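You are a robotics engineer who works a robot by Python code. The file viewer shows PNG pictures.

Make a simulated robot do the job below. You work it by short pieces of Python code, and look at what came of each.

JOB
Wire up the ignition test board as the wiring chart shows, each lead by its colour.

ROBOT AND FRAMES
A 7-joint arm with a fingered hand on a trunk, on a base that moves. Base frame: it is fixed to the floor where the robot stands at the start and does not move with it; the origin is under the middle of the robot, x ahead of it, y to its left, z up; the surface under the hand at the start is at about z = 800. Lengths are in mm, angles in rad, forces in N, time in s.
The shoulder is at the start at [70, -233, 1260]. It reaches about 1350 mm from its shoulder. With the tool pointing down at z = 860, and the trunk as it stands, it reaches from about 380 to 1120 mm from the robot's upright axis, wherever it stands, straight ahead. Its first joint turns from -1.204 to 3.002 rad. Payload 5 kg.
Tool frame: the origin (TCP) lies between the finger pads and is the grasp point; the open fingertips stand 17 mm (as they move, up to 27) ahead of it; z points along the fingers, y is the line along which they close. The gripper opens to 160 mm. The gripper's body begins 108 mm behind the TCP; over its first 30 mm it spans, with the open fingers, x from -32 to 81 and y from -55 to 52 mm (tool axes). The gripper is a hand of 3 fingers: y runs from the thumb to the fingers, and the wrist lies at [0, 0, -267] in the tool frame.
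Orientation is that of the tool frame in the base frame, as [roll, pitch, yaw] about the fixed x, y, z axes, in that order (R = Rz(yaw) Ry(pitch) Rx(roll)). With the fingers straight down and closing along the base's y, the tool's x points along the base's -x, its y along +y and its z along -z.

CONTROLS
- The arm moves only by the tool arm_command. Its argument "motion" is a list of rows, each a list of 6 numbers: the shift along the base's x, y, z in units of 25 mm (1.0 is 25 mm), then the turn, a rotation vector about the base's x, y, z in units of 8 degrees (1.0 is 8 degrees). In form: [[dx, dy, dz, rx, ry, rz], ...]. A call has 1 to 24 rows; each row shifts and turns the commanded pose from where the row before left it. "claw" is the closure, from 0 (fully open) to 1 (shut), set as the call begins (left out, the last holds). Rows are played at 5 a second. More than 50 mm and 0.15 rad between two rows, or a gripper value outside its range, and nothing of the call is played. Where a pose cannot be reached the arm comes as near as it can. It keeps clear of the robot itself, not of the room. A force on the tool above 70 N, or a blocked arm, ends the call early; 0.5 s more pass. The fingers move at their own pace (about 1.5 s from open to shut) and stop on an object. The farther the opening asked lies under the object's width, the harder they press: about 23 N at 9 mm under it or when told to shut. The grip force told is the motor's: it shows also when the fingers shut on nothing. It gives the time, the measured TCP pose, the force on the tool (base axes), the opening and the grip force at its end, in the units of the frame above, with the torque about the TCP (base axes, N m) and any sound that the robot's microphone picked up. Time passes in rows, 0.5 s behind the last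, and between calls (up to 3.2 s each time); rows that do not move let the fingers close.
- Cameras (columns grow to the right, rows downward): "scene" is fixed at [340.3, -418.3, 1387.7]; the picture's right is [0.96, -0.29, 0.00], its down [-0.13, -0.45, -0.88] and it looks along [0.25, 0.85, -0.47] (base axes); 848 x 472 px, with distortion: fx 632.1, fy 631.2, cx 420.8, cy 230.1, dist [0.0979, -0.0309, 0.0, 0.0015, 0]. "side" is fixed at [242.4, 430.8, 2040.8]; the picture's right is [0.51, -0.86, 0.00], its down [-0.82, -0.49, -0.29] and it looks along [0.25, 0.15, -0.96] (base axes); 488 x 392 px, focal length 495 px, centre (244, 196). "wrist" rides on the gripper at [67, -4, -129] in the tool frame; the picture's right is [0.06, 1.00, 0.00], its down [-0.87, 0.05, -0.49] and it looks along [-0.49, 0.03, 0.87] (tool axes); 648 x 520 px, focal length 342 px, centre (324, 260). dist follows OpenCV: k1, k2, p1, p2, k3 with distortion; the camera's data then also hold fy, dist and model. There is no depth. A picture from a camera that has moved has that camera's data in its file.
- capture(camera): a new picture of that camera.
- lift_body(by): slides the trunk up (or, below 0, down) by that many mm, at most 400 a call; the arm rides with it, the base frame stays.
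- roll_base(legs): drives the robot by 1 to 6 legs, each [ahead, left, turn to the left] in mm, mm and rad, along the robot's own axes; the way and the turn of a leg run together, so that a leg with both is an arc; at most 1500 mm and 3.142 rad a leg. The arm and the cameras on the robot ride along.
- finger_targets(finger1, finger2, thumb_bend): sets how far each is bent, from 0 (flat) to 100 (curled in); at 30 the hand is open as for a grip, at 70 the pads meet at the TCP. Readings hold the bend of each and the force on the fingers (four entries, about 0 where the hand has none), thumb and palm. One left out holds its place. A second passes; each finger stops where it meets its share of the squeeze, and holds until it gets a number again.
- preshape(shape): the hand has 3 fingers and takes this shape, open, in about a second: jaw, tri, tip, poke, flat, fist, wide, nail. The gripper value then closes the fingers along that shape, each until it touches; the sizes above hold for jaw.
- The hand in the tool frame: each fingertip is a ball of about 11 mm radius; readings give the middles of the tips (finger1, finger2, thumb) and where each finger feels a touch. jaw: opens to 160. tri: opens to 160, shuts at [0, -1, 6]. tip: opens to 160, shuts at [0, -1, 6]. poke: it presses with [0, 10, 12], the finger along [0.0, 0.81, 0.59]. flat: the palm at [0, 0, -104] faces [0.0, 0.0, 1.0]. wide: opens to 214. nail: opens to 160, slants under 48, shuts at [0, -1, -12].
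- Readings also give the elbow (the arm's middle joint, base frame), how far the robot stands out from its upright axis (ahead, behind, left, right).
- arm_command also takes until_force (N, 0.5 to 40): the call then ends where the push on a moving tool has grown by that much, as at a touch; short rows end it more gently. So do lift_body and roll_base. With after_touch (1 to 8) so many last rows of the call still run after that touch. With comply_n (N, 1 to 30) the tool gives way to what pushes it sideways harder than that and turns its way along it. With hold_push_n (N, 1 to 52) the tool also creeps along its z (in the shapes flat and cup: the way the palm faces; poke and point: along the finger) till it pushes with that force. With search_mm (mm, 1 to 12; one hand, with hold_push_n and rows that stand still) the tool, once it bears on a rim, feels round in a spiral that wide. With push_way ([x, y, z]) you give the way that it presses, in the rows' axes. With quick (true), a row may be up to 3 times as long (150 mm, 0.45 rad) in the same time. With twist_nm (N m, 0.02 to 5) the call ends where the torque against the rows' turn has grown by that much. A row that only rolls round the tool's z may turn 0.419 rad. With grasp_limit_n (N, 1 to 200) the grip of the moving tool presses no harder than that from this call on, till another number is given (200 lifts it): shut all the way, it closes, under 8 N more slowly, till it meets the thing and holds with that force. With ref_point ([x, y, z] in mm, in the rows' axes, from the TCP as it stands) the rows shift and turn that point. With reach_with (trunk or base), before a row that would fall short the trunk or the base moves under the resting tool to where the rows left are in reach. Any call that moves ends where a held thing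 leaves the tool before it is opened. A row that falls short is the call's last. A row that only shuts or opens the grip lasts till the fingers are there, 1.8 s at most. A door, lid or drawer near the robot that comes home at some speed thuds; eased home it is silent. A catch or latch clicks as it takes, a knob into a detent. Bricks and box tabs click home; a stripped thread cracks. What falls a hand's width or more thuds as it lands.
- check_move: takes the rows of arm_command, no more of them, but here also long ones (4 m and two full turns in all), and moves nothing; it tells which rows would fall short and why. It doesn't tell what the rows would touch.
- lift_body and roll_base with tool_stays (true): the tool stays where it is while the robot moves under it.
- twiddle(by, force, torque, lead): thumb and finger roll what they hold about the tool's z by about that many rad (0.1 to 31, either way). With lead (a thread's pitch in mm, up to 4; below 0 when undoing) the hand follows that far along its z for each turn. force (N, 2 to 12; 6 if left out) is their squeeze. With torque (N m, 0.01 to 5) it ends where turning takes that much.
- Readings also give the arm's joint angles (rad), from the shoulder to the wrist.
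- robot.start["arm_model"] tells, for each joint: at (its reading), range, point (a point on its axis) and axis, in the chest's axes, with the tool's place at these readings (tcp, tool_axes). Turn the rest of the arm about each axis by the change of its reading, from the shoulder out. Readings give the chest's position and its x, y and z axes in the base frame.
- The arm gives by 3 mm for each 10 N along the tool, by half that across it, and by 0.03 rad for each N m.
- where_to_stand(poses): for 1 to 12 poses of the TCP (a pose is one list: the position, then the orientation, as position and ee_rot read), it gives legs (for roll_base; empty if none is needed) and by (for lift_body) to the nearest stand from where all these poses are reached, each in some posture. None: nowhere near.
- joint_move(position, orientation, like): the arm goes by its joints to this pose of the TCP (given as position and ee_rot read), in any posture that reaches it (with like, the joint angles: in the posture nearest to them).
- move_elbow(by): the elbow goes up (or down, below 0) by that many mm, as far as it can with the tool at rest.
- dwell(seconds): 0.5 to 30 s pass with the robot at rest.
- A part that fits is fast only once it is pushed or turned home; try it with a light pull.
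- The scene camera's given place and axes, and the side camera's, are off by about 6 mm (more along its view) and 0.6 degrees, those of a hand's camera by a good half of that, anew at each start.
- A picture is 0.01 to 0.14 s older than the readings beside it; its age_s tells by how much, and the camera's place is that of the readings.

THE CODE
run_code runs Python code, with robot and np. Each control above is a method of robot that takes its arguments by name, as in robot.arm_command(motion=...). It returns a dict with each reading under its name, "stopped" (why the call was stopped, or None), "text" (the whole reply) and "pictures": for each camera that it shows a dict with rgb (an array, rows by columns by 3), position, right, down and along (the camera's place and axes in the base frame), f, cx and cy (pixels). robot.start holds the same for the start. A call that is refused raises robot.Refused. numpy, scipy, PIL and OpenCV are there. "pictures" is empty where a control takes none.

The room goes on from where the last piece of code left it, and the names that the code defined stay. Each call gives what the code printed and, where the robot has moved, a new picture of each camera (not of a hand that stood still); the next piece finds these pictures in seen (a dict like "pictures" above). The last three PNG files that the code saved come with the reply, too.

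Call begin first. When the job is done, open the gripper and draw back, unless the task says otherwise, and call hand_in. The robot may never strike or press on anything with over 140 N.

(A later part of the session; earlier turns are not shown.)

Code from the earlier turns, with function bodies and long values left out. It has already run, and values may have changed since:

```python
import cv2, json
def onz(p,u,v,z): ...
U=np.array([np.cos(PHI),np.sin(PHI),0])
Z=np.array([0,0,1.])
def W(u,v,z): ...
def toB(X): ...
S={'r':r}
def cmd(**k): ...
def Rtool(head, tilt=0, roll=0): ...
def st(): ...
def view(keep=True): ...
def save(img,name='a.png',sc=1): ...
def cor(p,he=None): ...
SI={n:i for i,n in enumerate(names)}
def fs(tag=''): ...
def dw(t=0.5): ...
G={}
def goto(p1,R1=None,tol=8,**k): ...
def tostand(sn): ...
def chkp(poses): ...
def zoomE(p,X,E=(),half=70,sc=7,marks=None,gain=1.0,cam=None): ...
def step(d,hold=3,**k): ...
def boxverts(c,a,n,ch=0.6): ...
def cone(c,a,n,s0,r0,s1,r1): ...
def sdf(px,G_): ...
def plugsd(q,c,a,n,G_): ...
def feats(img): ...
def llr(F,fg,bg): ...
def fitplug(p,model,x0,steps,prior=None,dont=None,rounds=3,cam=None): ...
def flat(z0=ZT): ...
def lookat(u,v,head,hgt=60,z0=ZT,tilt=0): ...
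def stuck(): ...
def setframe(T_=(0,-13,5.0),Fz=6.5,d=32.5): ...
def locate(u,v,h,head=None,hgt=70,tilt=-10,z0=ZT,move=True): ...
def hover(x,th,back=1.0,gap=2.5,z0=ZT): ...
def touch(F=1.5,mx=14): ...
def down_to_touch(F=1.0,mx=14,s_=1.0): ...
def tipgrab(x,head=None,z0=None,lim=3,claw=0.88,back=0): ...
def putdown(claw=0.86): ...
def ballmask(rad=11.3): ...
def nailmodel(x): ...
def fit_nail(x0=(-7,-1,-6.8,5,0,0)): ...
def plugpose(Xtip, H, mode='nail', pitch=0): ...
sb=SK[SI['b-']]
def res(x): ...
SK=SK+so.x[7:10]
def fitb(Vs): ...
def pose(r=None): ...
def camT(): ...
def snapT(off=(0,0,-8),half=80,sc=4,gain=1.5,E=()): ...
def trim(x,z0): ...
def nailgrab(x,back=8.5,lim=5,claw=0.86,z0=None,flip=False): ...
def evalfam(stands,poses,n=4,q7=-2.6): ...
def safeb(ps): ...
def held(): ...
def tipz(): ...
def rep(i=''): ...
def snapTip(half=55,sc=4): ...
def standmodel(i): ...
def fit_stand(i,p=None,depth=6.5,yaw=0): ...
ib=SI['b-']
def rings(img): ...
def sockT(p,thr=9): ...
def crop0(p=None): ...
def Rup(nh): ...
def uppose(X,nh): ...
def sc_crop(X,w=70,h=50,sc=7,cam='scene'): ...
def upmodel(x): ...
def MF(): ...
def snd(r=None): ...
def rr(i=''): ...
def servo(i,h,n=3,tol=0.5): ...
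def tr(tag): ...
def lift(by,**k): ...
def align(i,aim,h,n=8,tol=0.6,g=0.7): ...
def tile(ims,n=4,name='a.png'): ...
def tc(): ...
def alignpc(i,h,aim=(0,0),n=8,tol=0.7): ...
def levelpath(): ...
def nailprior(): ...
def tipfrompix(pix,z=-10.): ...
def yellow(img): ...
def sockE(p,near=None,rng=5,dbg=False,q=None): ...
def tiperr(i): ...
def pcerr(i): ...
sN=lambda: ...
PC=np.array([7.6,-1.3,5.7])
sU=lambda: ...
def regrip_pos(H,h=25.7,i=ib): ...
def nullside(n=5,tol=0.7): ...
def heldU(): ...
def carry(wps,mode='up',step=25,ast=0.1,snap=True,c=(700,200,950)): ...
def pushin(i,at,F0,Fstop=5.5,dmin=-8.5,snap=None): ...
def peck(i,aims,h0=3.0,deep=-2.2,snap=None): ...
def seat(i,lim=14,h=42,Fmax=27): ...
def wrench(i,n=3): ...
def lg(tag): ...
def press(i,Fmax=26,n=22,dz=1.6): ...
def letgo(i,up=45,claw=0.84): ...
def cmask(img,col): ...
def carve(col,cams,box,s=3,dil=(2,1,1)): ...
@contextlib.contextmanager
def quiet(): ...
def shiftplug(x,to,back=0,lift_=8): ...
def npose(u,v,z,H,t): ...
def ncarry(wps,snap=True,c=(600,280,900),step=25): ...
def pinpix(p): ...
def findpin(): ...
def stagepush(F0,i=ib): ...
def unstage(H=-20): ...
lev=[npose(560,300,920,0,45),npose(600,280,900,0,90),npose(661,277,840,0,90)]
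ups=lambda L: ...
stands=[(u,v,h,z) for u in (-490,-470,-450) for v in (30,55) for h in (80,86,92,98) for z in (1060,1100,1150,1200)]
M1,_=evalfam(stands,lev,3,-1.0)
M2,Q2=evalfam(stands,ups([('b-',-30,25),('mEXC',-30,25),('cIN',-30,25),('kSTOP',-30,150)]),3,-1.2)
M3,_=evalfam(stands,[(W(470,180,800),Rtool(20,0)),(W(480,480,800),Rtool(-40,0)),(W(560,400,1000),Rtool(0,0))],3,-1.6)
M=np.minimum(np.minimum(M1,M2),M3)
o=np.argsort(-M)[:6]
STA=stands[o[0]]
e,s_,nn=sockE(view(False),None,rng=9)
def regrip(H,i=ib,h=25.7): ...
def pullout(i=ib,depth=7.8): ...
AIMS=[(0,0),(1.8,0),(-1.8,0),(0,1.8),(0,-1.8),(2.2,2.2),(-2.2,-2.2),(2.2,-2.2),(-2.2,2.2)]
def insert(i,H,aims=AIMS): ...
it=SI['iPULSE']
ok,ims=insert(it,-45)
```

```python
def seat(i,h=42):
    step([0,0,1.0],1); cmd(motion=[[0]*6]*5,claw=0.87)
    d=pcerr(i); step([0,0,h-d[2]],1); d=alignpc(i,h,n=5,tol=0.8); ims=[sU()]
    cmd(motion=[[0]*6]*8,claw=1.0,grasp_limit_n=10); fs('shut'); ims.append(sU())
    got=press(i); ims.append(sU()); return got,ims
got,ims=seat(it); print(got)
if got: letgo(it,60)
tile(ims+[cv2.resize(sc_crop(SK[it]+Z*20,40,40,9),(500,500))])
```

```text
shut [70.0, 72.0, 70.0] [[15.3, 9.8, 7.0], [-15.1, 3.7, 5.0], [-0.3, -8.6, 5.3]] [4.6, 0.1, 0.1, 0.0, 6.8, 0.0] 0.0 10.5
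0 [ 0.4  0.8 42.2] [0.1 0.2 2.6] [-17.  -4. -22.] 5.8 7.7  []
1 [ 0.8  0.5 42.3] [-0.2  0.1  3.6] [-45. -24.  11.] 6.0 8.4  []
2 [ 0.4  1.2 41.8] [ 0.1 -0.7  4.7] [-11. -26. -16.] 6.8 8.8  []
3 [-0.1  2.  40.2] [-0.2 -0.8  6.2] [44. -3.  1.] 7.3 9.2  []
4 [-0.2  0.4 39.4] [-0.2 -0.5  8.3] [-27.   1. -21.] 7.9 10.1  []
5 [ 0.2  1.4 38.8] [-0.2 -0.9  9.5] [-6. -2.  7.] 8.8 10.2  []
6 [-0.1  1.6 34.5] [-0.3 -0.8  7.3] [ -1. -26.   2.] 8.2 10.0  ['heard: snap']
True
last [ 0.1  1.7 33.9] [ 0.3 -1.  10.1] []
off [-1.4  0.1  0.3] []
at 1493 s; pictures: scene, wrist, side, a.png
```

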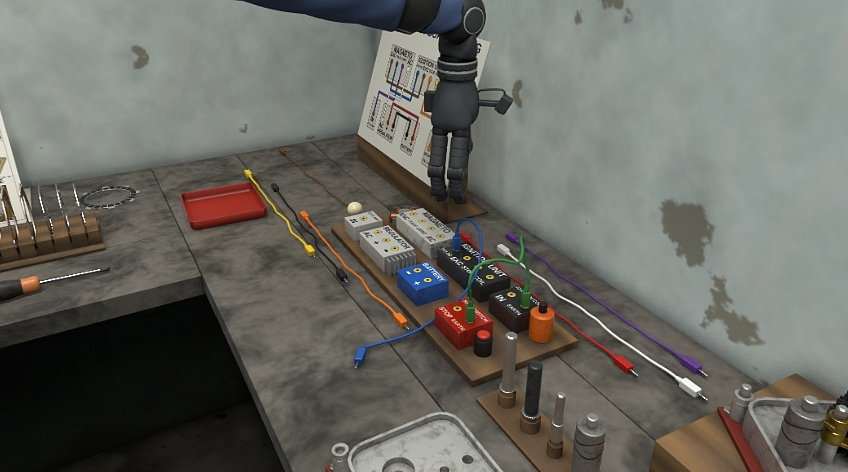

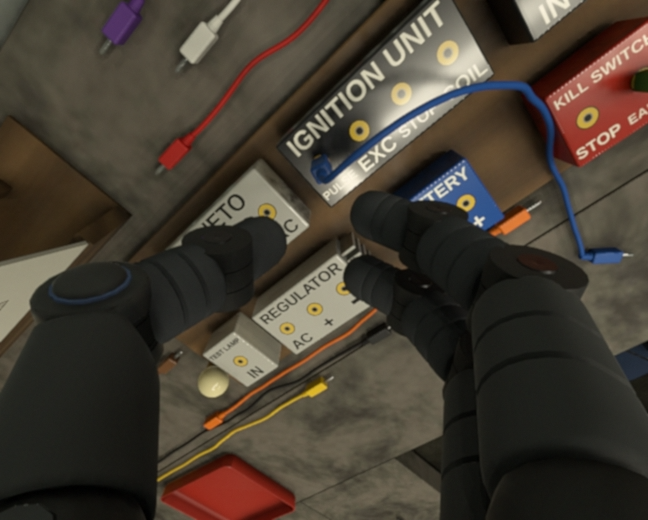

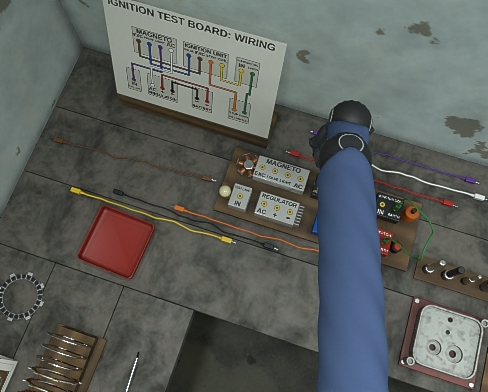

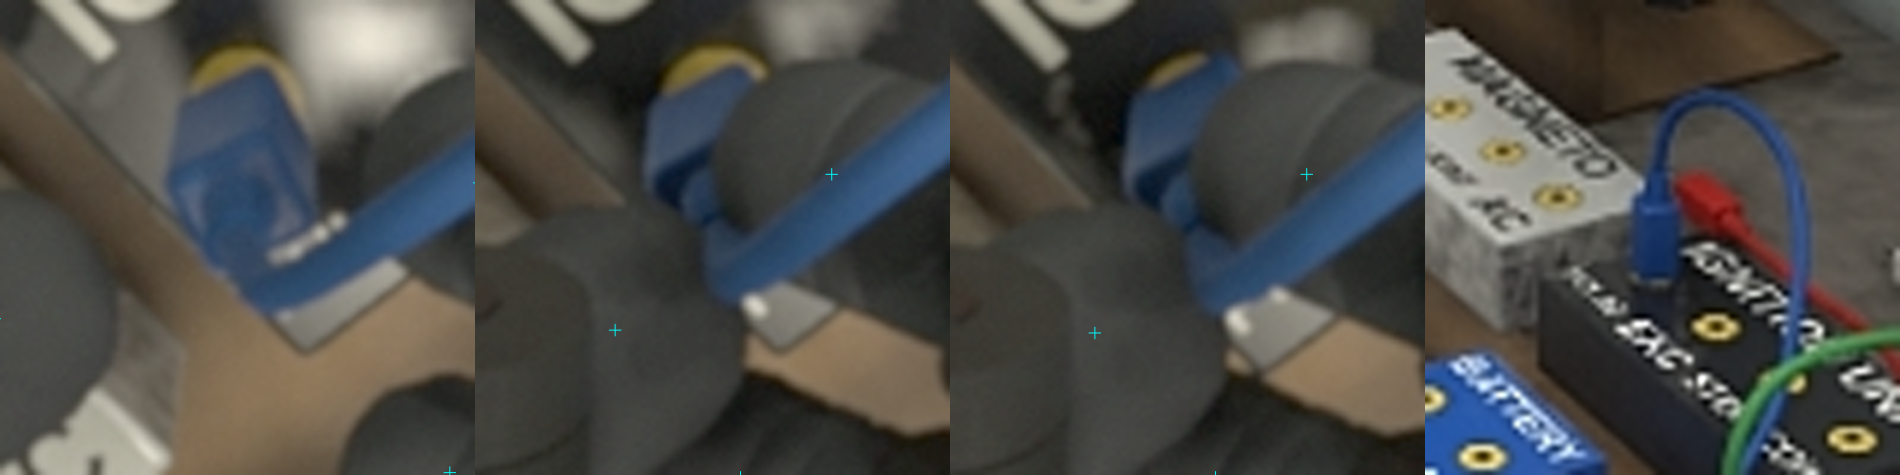

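```python
def onT(cam,u,v,z=805):
    p=seen[cam] if isinstance(cam,str) else cam
    return toB(onz(cor(p) if p['rgb'].shape[0]==520 else p,u,v,z))
a_=onT('wrist',604,256);b_=onT('wrist',632,254); print(a_,b_)
with quiet(): goto(W(640,260,1020),Rtool(-10,0)); cmd(motion=[[0]*6]*3,claw=0.5)
h=np.degrees(np.arctan2(*(b_-a_)[1::-1]))%360; print(h)
x,im=locate(a_[0],a_[1],h,hgt=60); bR=x; save(im,'a.png')
```

```text
[504.87 169.02 805.  ] [489.89 148.6  805.  ]
233.737354854552
pose error (np.float64(4.515537173507874), np.float64(0.4280518295230817))
plug [508.89 168.08 230.34] 0.99 0.03
at 1498 s; pictures: scene, wrist, side, a.png
```

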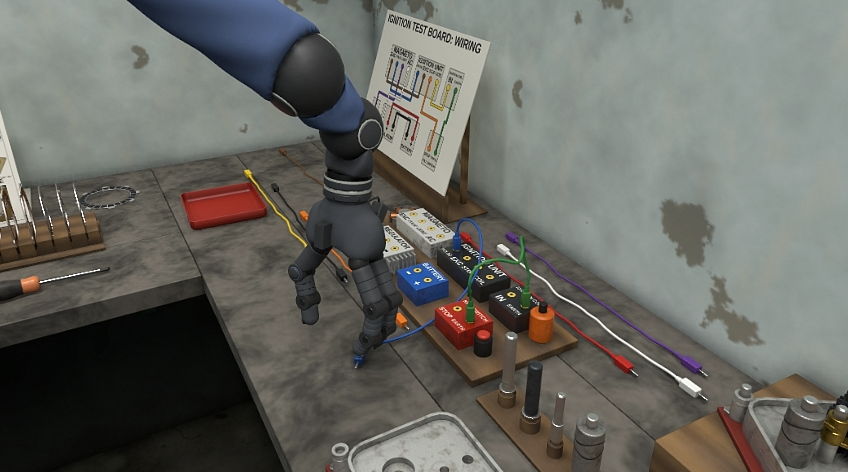

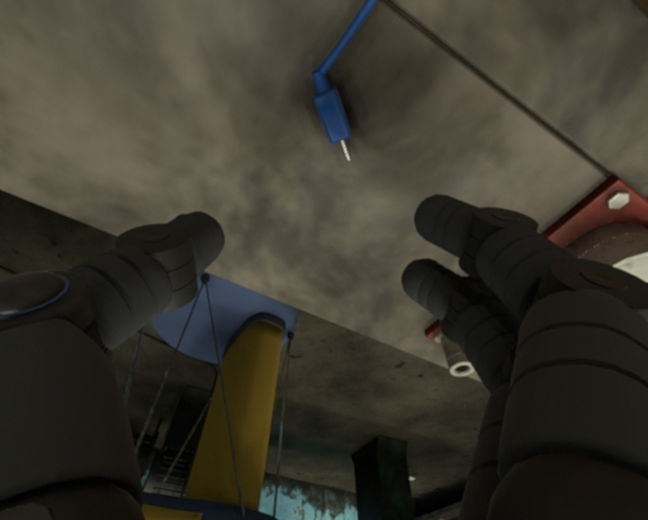

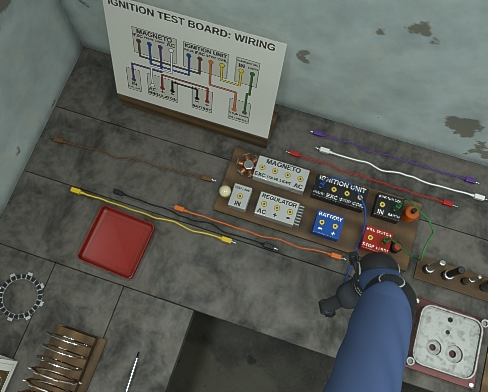

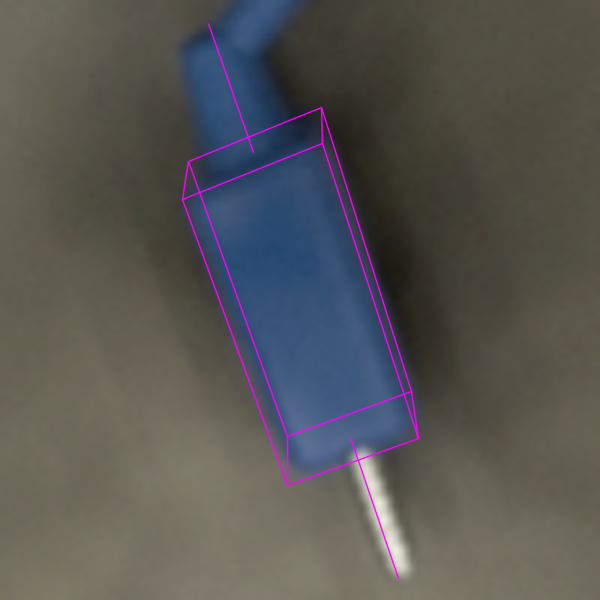

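```python
shiftplug(bR,(501,191,168),back=-2)
x,im=locate(501,191,168,hgt=60); bR=x
with quiet(): ims=[im]+nailgrab(bR)
print(G['c'],G['tip']); fs(); tile(ims,4)
```

```text
shifted True
plug [505.3  187.69 169.6 ] 1.0 0.01
[-7.72 -1.19 -7.02] [-34.1   -3.76  -7.4 ]
 [74.0, 73.0, 59.0] [[15.0, 11.6, -12.2], [-14.6, 12.7, -11.8], [-0.1, -15.9, -13.2]] [1.2, 2.4, 0.0, 0.0, 4.3, 0.0] 6.3 5.6
at 1543 s; pictures: scene, wrist, side, a.png
```

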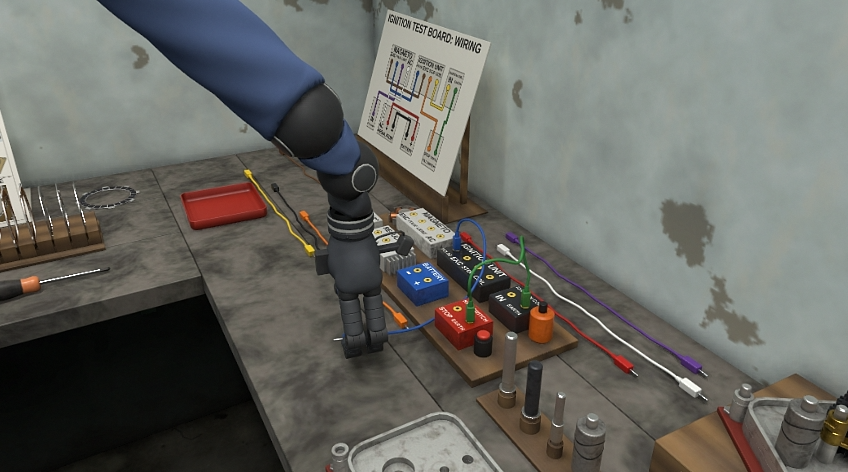

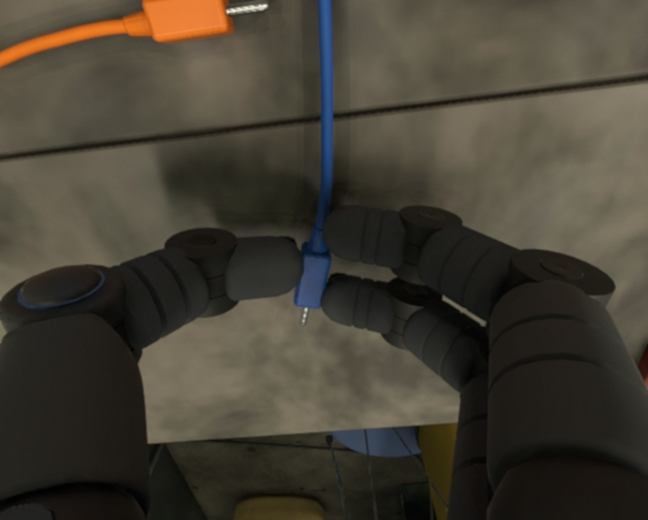

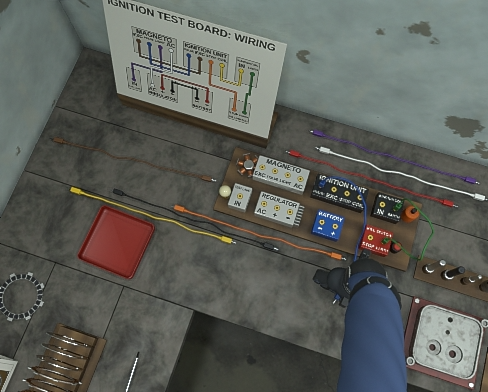

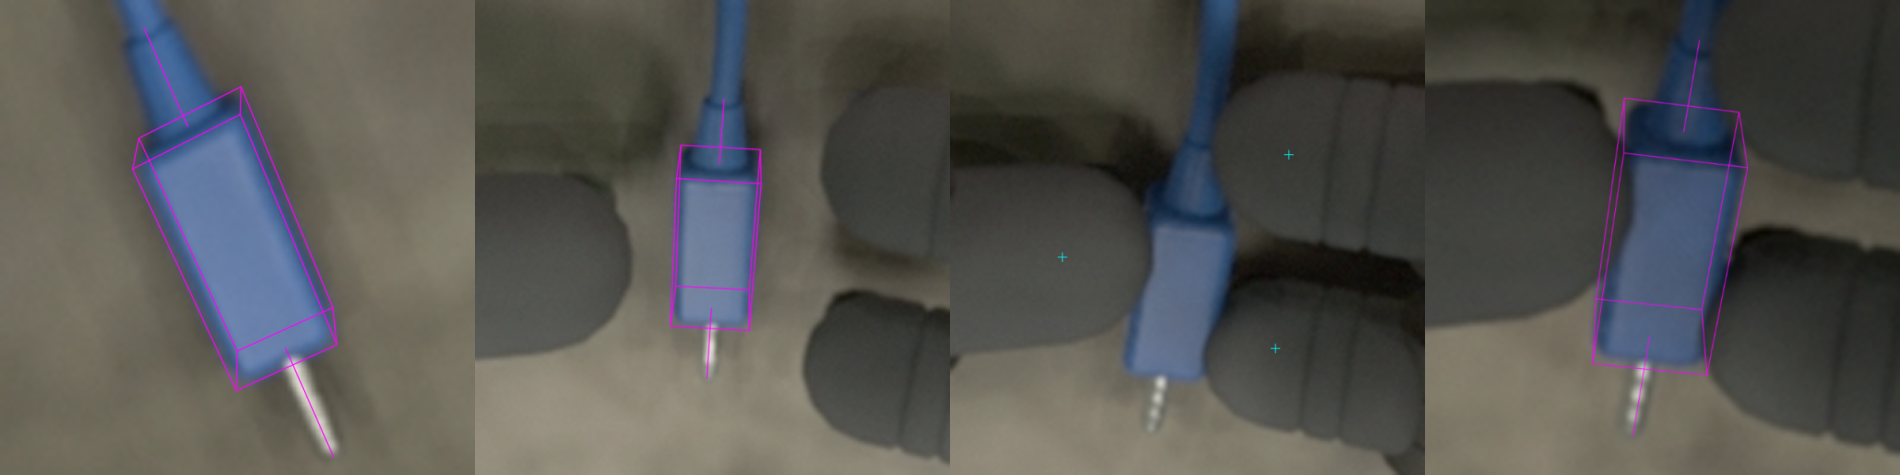

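```python
nailprior()
ims=ncarry([(490,200,900,-10,0),(470,280,960,0,0),(480,300,980,0,45),(500,300,940,0,90),(560,285,890,0,90),(631,260,859,0,90)],c=(640,280,900))
tile(ims,3); im=findpin(); save(im,'b.png')
```

```text
pin [299.33 327.3 ] 23.5 pitch 9.2 [-33.42  -5.36 -11.73]
at 1556 s; pictures: scene, wrist, side, a.png, b.png
```

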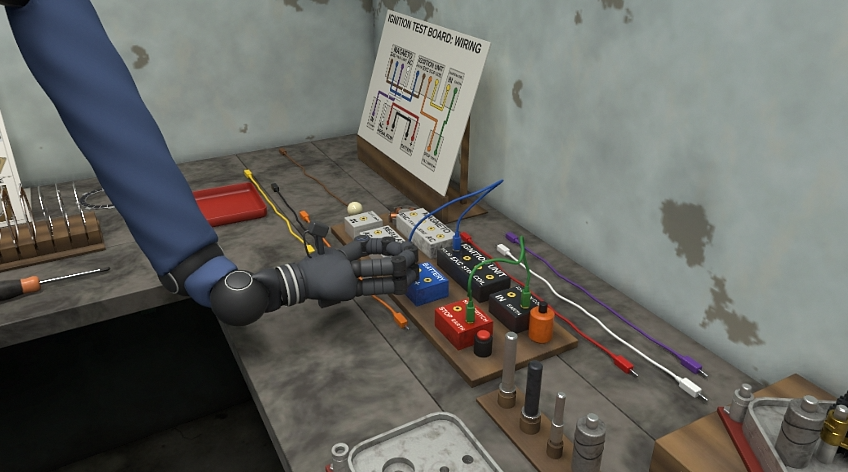

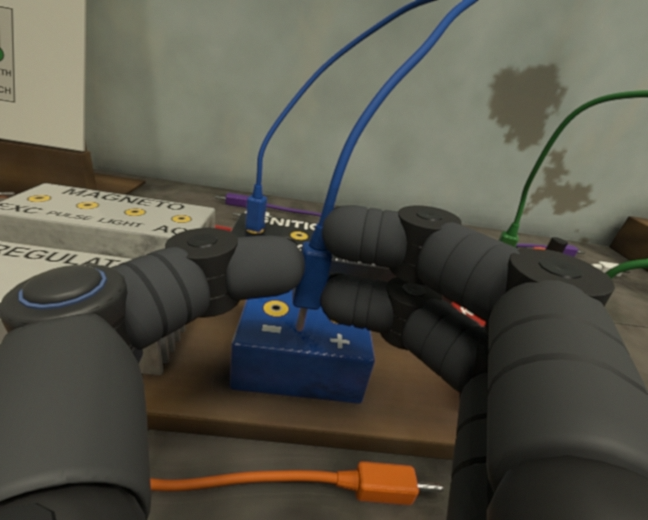

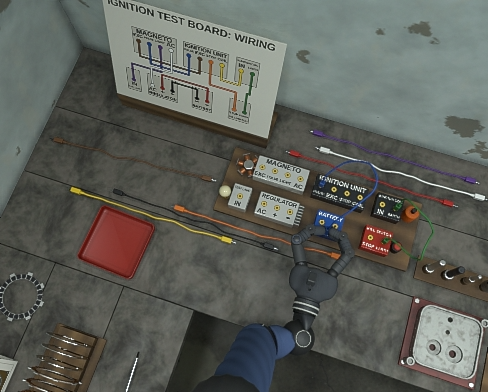

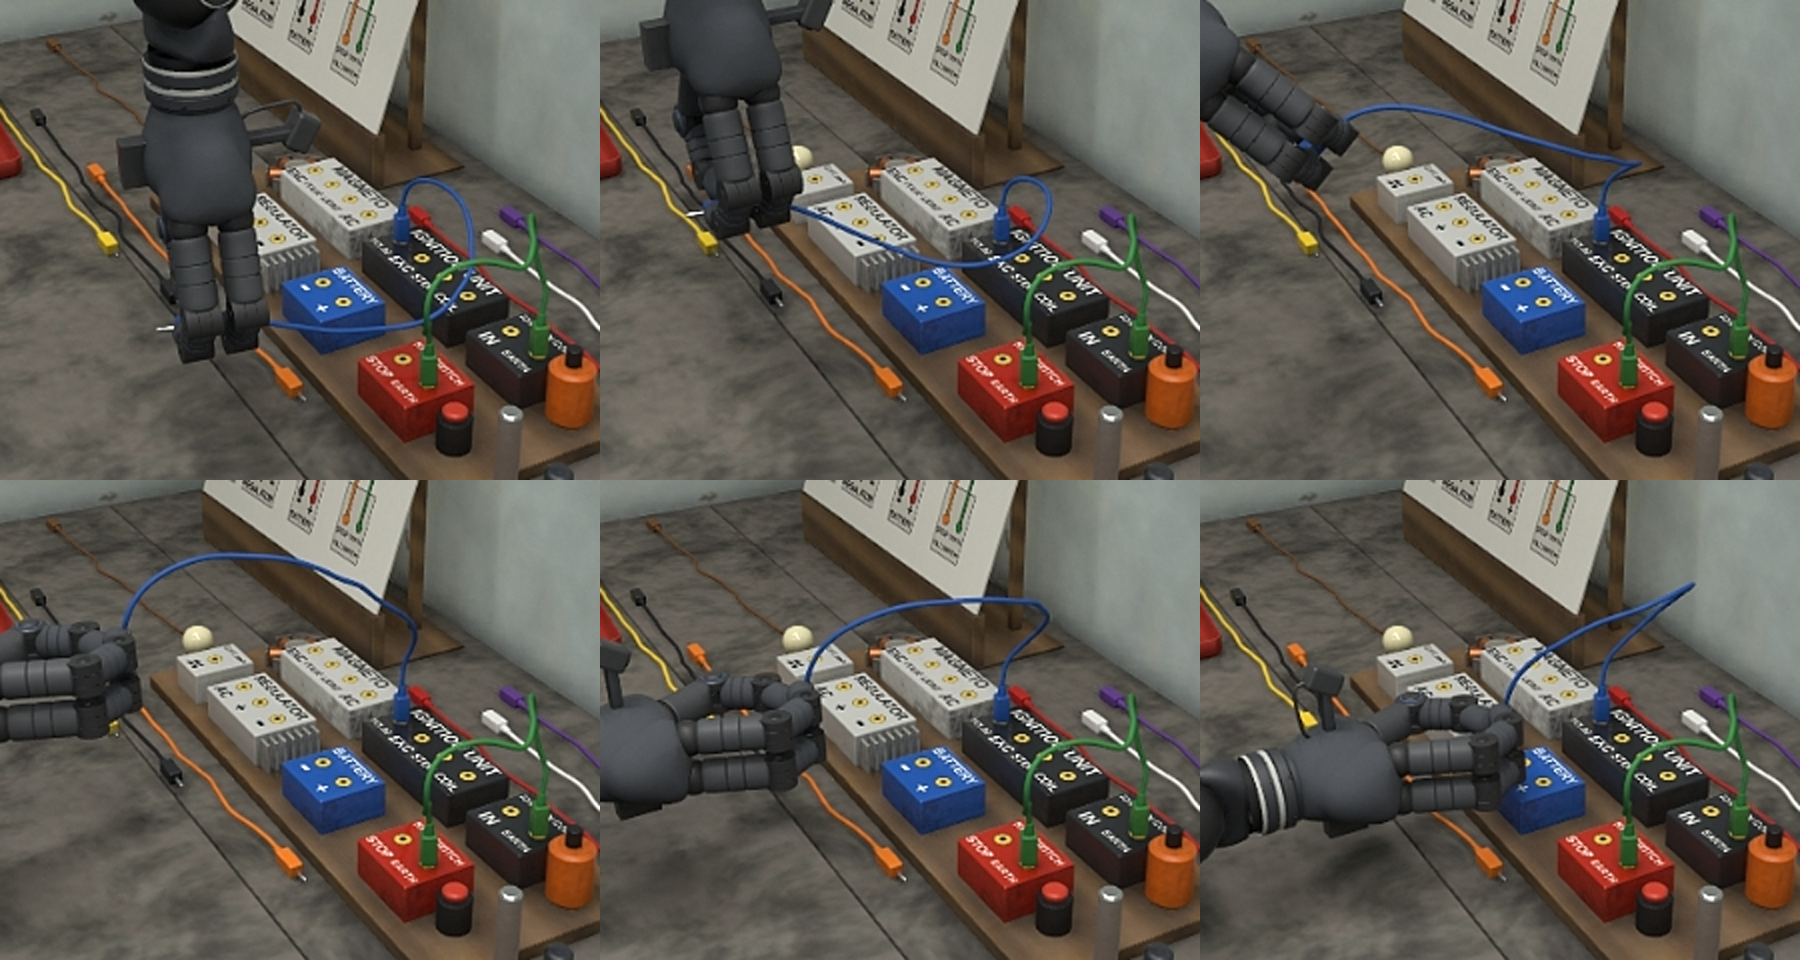

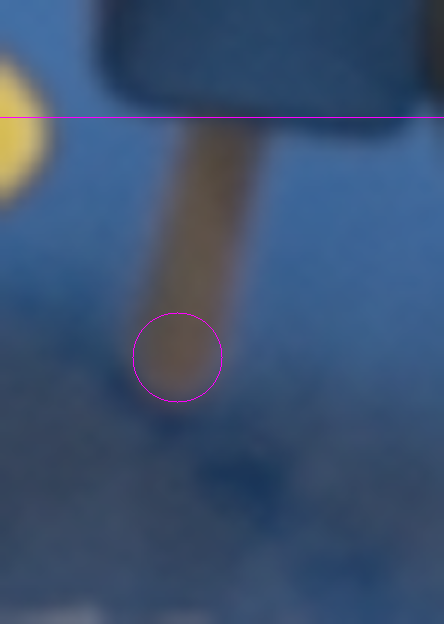

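```python
def stage(H=-20):
    with quiet(): goto(*plugpose(sb+Z*12-U*8,0),step=15); goto(*plugpose(sb+Z*7,0),step=15)
    ok,ims,F0,at=peck(ib,[(1,0),(3,0),(-1,0),(1,1.8),(1,-1.8)],snap=sN); print(ok,at)
    if not ok: tile(ims); raise RuntimeError('no hole')
    ims.append(stagepush(F0)); ims.append(unstage(H)); ims.append(zoomE(view(False),sb+Z*20,(),40,8,gain=1.5,cam=camT())[0])
    return [cv2.resize(im,(475,475)) for im in ims[-4:]]
ims=stage(); tile(ims)
```

```text
aim (1, 0) at [1.1 0.2 2.8]: [-0.6 -0.   2.9] F0.1 [ 2.7 -0.3  0.7] F-0.3 [ 2.7 -0.7 -0.7] F-0.1 [ 1.2 -0.  -0.4] F3.7
aim (3, 0) at [3.2 0.1 2.4]: [ 3.9 -0.3  0. ] F0.5 [ 3.9  0.2 -0.8] F1.7 [ 3.6  0.  -1. ] F3.4
aim (-1, 0) at [-0.7  0.1  2.7]: [-2.6 -0.1  3.2] F0.5 [-0.1  0.2  1.1] F0.2 [-1.6  0.3  1.4] F0.5 [-1.4 -0.   0. ] F0.6 [-1.2  0.8 -1.3] F0.3 [-1.6  0.2 -2.1] F0.6 [-1.6  0.2 -2.1] F0.3 [-1.2  0.1 -2.9] F2.2
True [-1.19  0.08]
[-1.3  0.  -3.2] F[0.5 1.1 3.7] 
[-2.   0.4 -5.1] F[0.9 0.6 6. ] 
[-3.4  0.7 -7.7] F[1.3 1.  4.6] 
[-3.5  0.7 -8.1] F[1.5 1.3 6.6]
at 1600 s; pictures: scene, wrist, side, a.png
```

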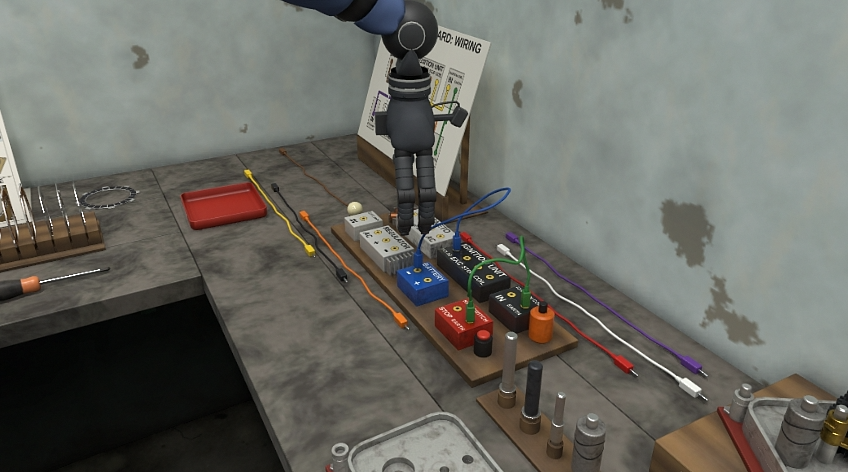

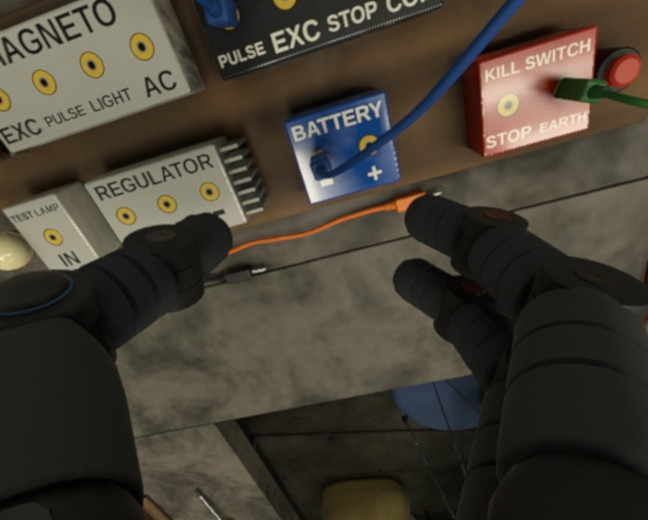

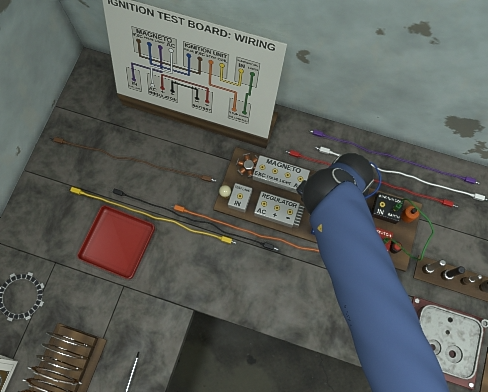

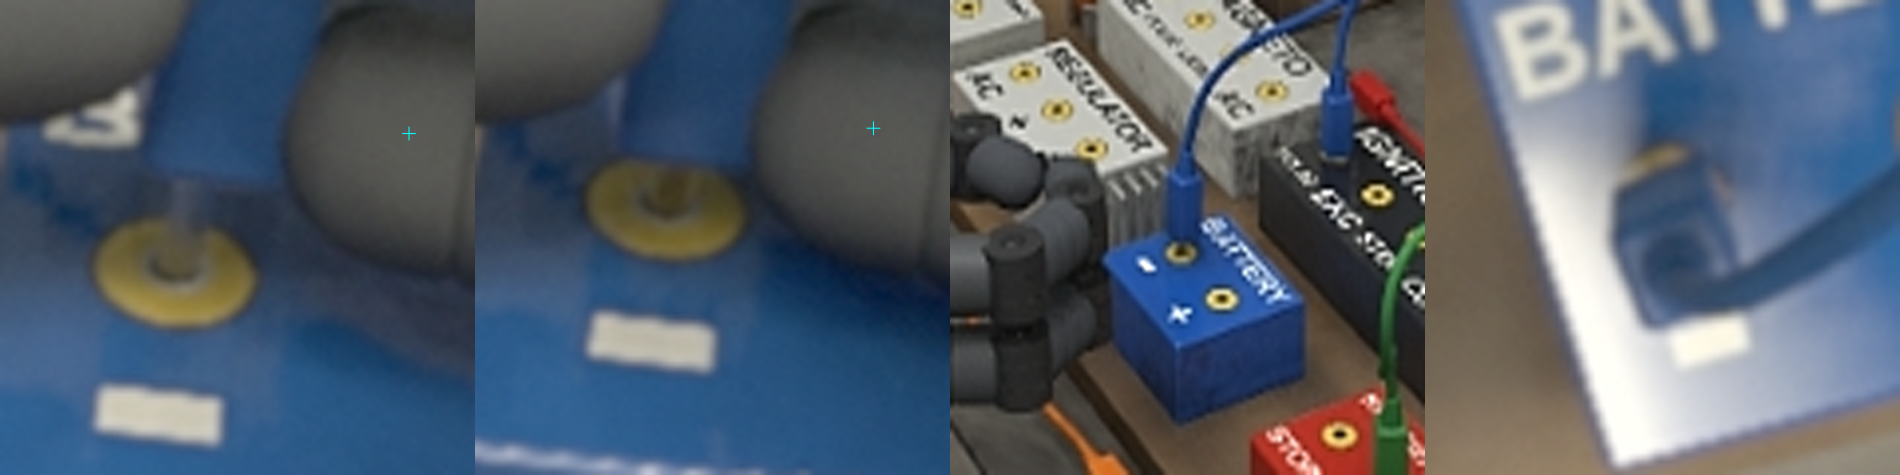

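```python
def findpin():
    dw(0.5); pix,L,im=pinpix(view(False)); 
    if pix is None: save(im,'b.png'); raise RuntimeError('no pin')
    pitch=float(np.clip((L-19.5)*2.3,-8,15)); G['pitch']=pitch
    print('pin',pix,L,'pitch',round(pitch,1),tipfrompix(pix,-8.5-0.3*pitch)); return im
def stage(H=-20):
    with quiet(): goto(*plugpose(sb+Z*12-U*8,0),step=15); goto(*plugpose(sb+Z*7,0),step=15)
    ok,ims,F0,at=peck(ib,[(0,0),(-2,0),(2,0),(4,0),(0,1.8),(0,-1.8)],snap=sN); print(ok,at)
    if not ok: tile(ims); raise RuntimeError('no hole')
    ims.append(stagepush(F0)); ims.append(unstage(H)); ims.append(zoomE(view(False),sb+Z*20,(),40,8,gain=1.5,cam=camT())[0])
    return [cv2.resize(im,(475,475)) for im in ims[-4:]]
ims=regrip(-30)[-1:]; ims+=pullout()[-1:]
it=SI['mPULSE']
with quiet(): carry([(665,280,900,-30),(690,380,910,-30),(753,426,900,-30)],snap=False)
ok,im2=insert(it,-30); tile(ims+im2+[cv2.resize(sc_crop(SK[it]+Z*30,60,60,6),(500,500))],5)
```

```text
pinch [69.0, 73.0, 69.0] [[14.9, 11.7, 7.1], [-14.5, 2.8, 3.3], [-0.4, -12.4, 4.8]] [7.6, 0.0, 0.0, 0.0, 9.5, 0.0] 1.3 11.8
[-0.02  0.89  0.04] [[10.5, 5.8, 5.7], None, [5.0, -5.3, 5.3]]
side 1 [ 0.2   0.6  -0.46]
tip [ 6.79 -1.46 40.2 ]
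['31.1 F-1.2 ', '30.6 F0.4 ', '30.5 F-0.2 ', '32.8 F-0.3 ', '33.5 F-0.0 ', '38.0 F-0.1 ']
out [69.0, 73.0, 70.0] [[14.6, 13.0, 7.1], [-14.5, 2.8, 3.3], [0.1, -12.7, 4.7]] [9.4, 0.0, 0.0, 0.0, 9.5, 0.1] 0.1 12.0
aim (0, 0) at [-0.4  0.3  3. ]: [0.2 1.  2. ] F-0.1 [-0.3 -0.1 -1. ] F0.2 [ 0.4 -0.4 -1.5] F0.0 [ 0.2 -0.1 -2.1] F-0.2 [-0.2  0.1 -3.5] F0.5
True [-0.22  0.14]
[-0.7  0.4 -4.6] F[ 0.4 -0.9  1.2] 
[-0.3  0.1 -4.9] F[ 0.3 -0.5  2.2] 
[ 0.5 -0.3 -4.2] F[ 0.4 -0.7  2.9] 
[ 0.1  0.  -5. ] F[ 0.3 -0.2  3.6] 
[-0.6  0.4 -6.8] F[ 0.5 -0.6  5.8]
at 1636 s; pictures: scene, wrist, side, a.png
```

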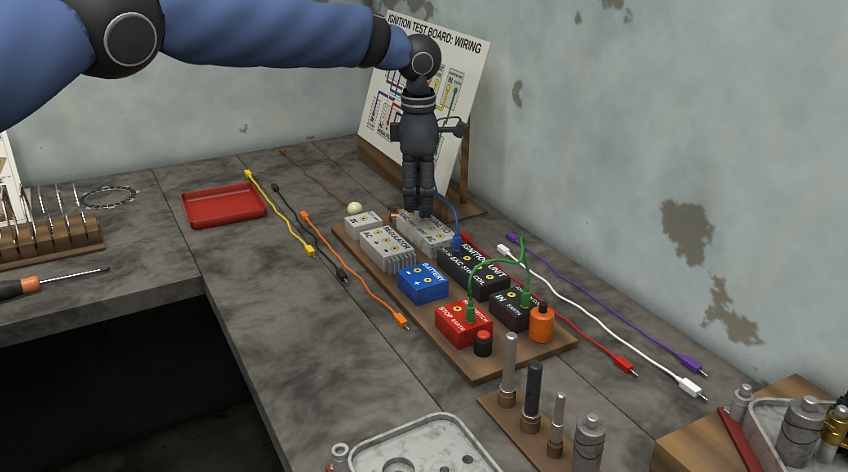

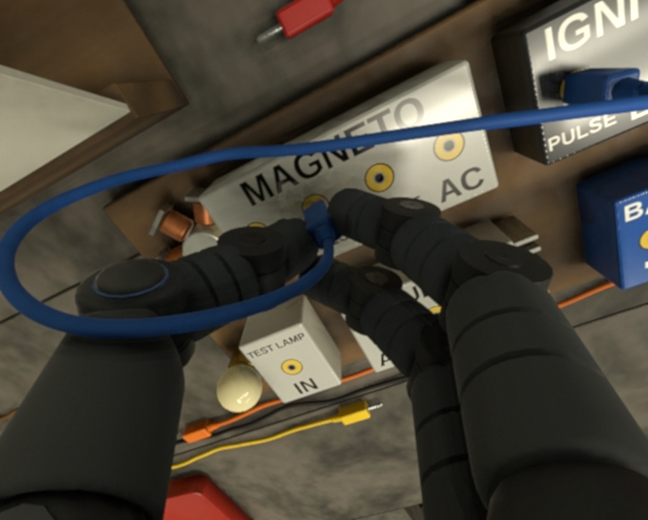

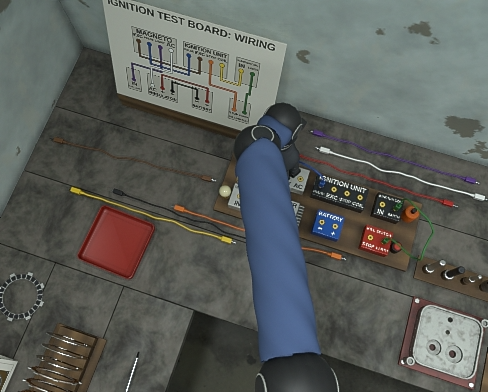

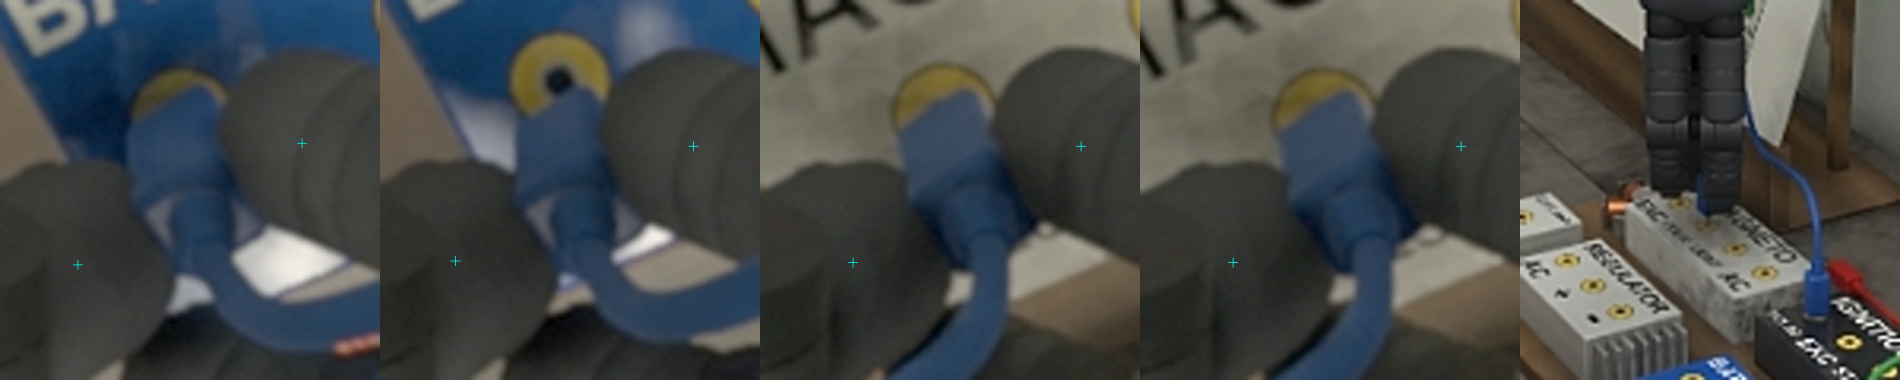

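```python
got,ims=seat(it); print(got)
if got:
    letgo(it,60)
    with quiet(): goto(W(660,400,1080),Rtool(-20,10)); cmd(motion=[[0]*6]*3,claw=0.4)
tile(ims+[cv2.resize(sc_crop(W(753,370,880),60,60,8),(500,500))])
```

```text
shut [70.0, 72.0, 70.0] [[14.7, 9.7, 6.6], [-14.5, 4.9, 5.2], [-0.4, -9.2, 4.0]] [3.3, 0.0, 0.0, 0.0, 3.8, 0.1] 0.0 4.7
0 [ 1.2 -0.2 41.5] [-0.1 -0.1  3.5] [-27. -15.  -9.] 4.1 5.0  []
1 [ 1.   0.3 40.4] [ 0.2 -0.2  5.3] [-33.   7.  -4.] 4.9 5.3  []
2 [ 0.9  0.3 38.7] [-0.9  0.2  4.1] [-61. -33.  -8.] 4.6 5.2  []
3 [ 0.1  0.9 37.7] [-0.7 -0.3  6.4] [-18. -55.  -0.] 6.1 5.6  []
4 [-1.   1.5 36.4] [ 0.1 -0.7  6.4] [-46.  16.   0.] 6.8 5.4  []
5 [-0.2  2.6 36.3] [-1.2 -1.7  8.1] [-6.  4.  4.] 8.6 5.8  []
6 [-0.7  2.7 35.3] [-0.6 -2.1 11. ] [32. -6.  0.] 10.1 6.6  []
7 [-0.3  2.8 31.7] [-1.5 -1.6  8.9] [  0. -38.   5.] 9.4 6.2  ['heard: snap']
True
last [ 0.1  2.6 31.2] [-1.9 -1.9 11.9] []
off [-1.  -0.1  0.4] []
at 1668 s; pictures: scene, wrist, side, a.png
```

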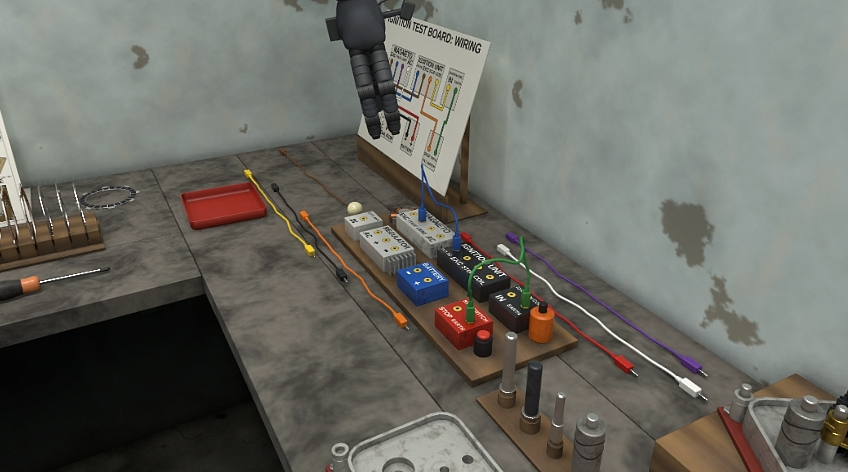

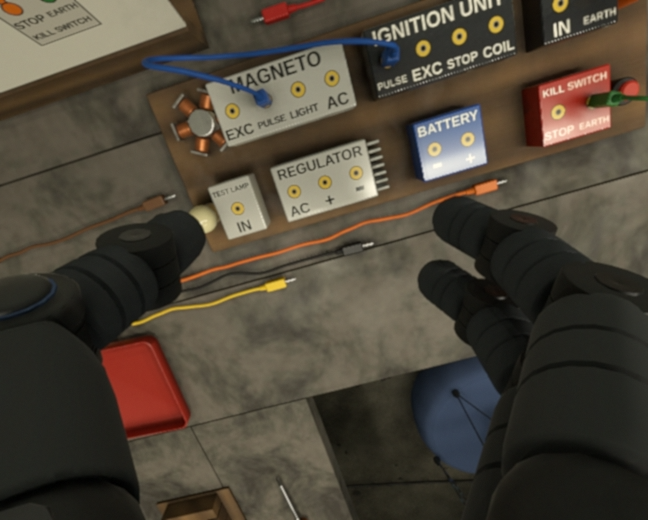

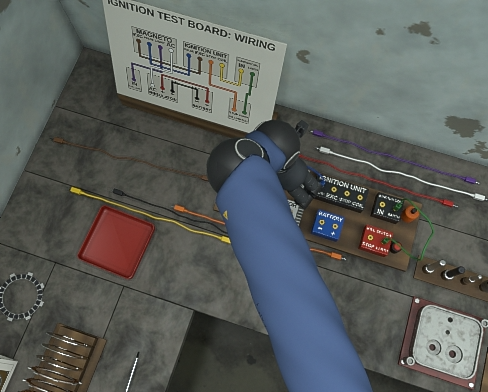

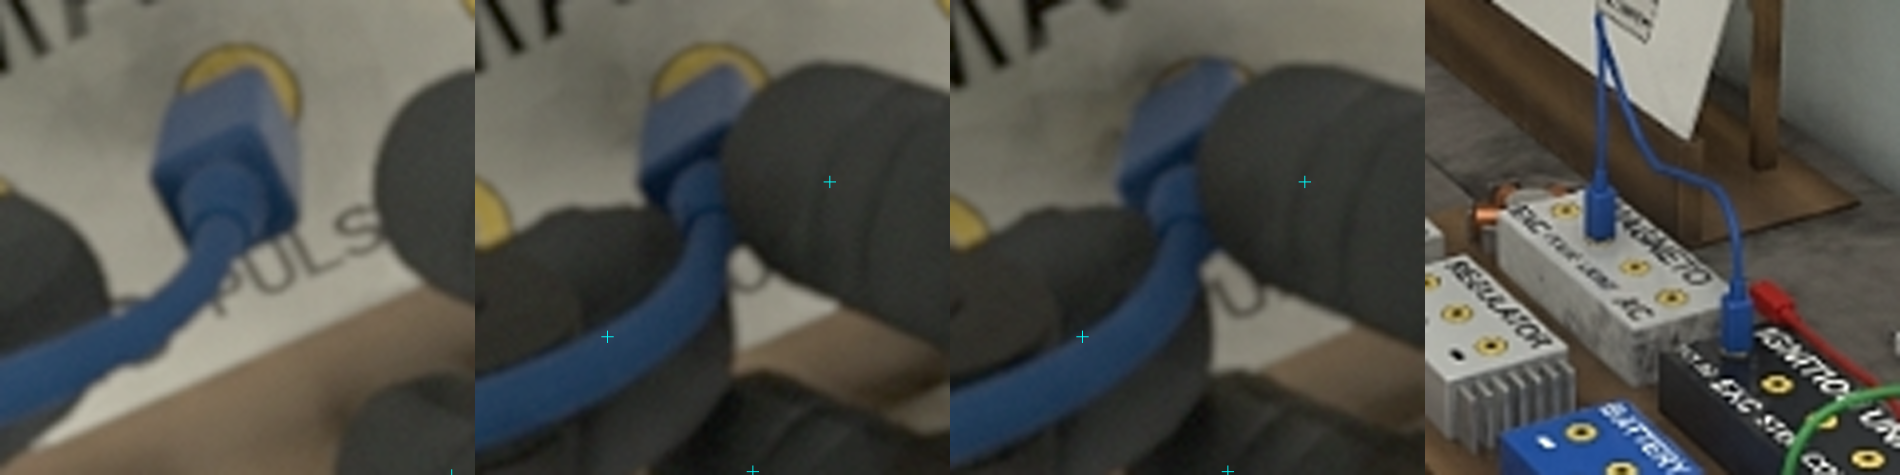

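```python
x,im=locate(552,491,270,head=-70,hgt=60); yR=x
def shiftplug(x,to,back=0,lift_=8,flip=False,claw=0.88,via=()):
    off=0 if flip else 180
    with quiet():
        ims=tipgrab(x,head=x[2]+off,back=back,lim=4,claw=claw); assert S['r']['finger forces'][4]>1,'no grip'
        step([0,0,lift_-5],1); z=pose()[0][2]
        for w in list(via)+[to]: goto(W(w[0],w[1],z),Rtool(w[2]+off,0),step=10,ast=0.08)
        ok=S['r']['finger forces'][4]>1; ims.append(snapT((0,0,10)))
        putdown(); cmd(motion=[[0]*6]*4,claw=0.5)
    print('shifted',ok); return ims
print(chkp([(W(552,491,820),Rtool(-90,0)),(W(485,380,830),Rtool(-145,0))]))
ims=shiftplug(yR,(485,380,215),flip=True,claw=0.9,via=[(525,450,255)]); tile([im]+ims,5)
```

```text
pose error (np.float64(4.506674709023362), np.float64(0.07897276108493155))
plug [552.74 492.03 268.95] 1.0 0.0
True
shifted True
at 1702 s; pictures: scene, wrist, side, a.png
```

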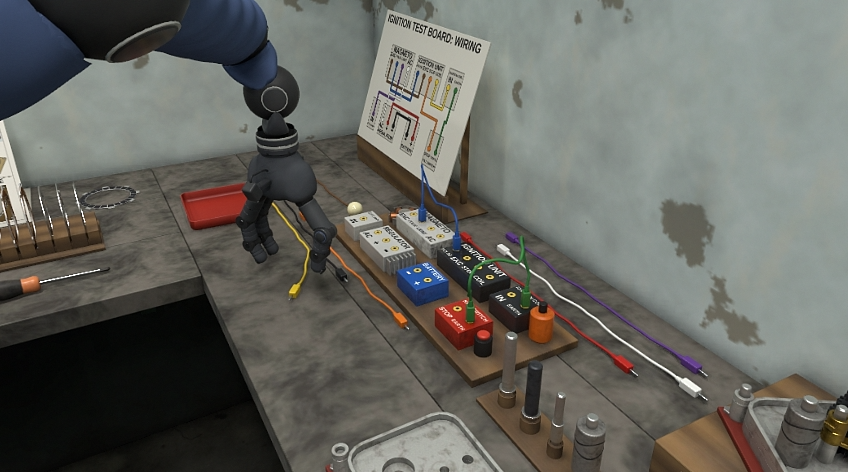

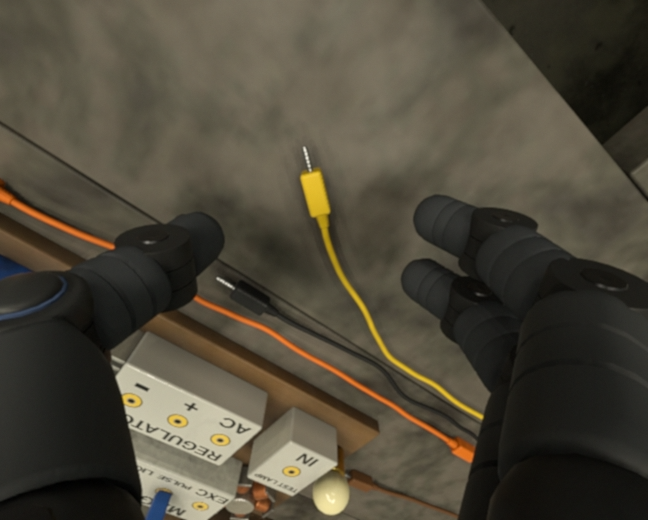

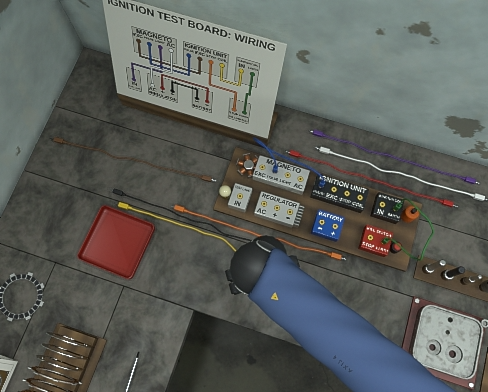

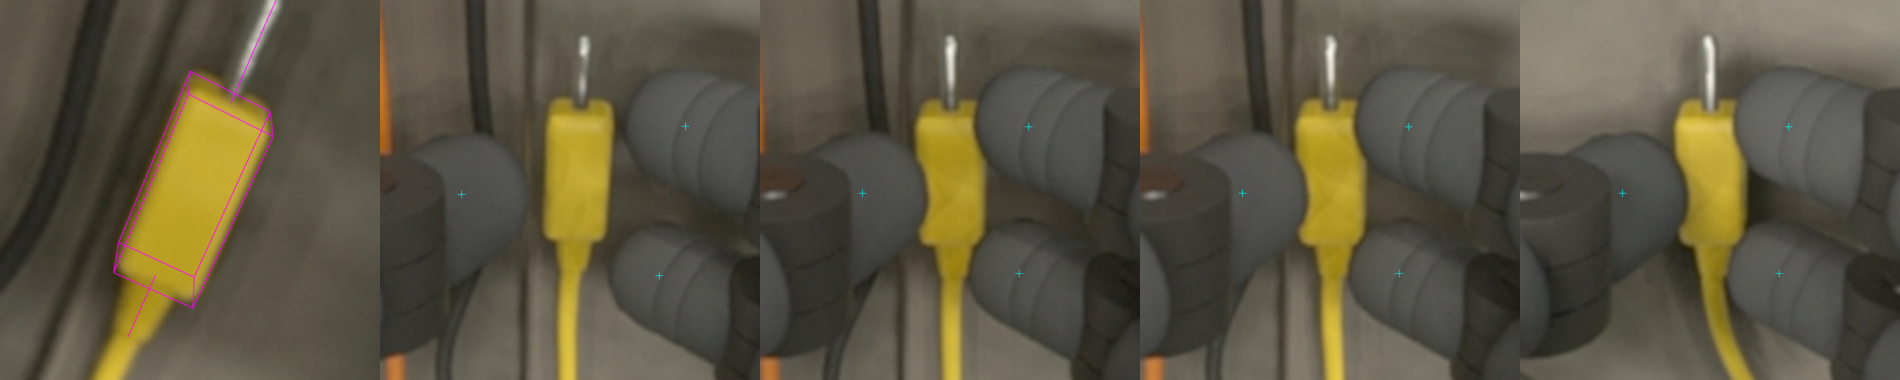

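```python
a_=onT('wrist',314,192);b_=onT('wrist',304,148); h=np.degrees(np.arctan2(*(b_-a_)[1::-1]))%360; print(a_,h)
with quiet(): goto(W(485,380,900),Rtool(-60,0))
x,im=locate(a_[0],a_[1],h,hgt=60); yR=x
def pick(x):
    with quiet(): ims=nailgrab(x)
    print('in hand',G['c'],G['tip']); fs(); assert held()
    nailprior(); return ims[-2:]
ims=[im]+pick(yR); tile(ims,4); st()
ims=ncarry([(470,340,840,50,0),(440,220,840,55,0),(425,60,845,55,0)],c=(500,300,850)); tile(ims,3,'b.png')
```

```text
[483.81 374.38 805.  ] 230.07694233818074
plug [482.72 374.85 231.48] 1.0 0.02
in hand [-9.35 -0.79 -7.24] [-35.79  -2.38  -8.11]
 [74.0, 73.0, 59.0] [[14.8, 12.1, -12.2], [-15.7, 13.6, -12.1], [-0.7, -16.4, -13.7]] [1.1, 2.3, 0.0, 0.0, 3.8, 0.0] 7.0 5.0
tcpB [488.45 381.11 822.1 ] zB [0.0, -0.0, -1.0] xB [0.62, 0.78, 0.0] F [-0.8, 0.1, -0.6] w 7.0 g 5.0 q [-0.155, 2.339, -0.901, 1.705, -0.407, 0.625, -2.309] elb [ 196.8   163.73 1466.6 ] None
at 1729 s; pictures: scene, wrist, side, a.png, b.png
```

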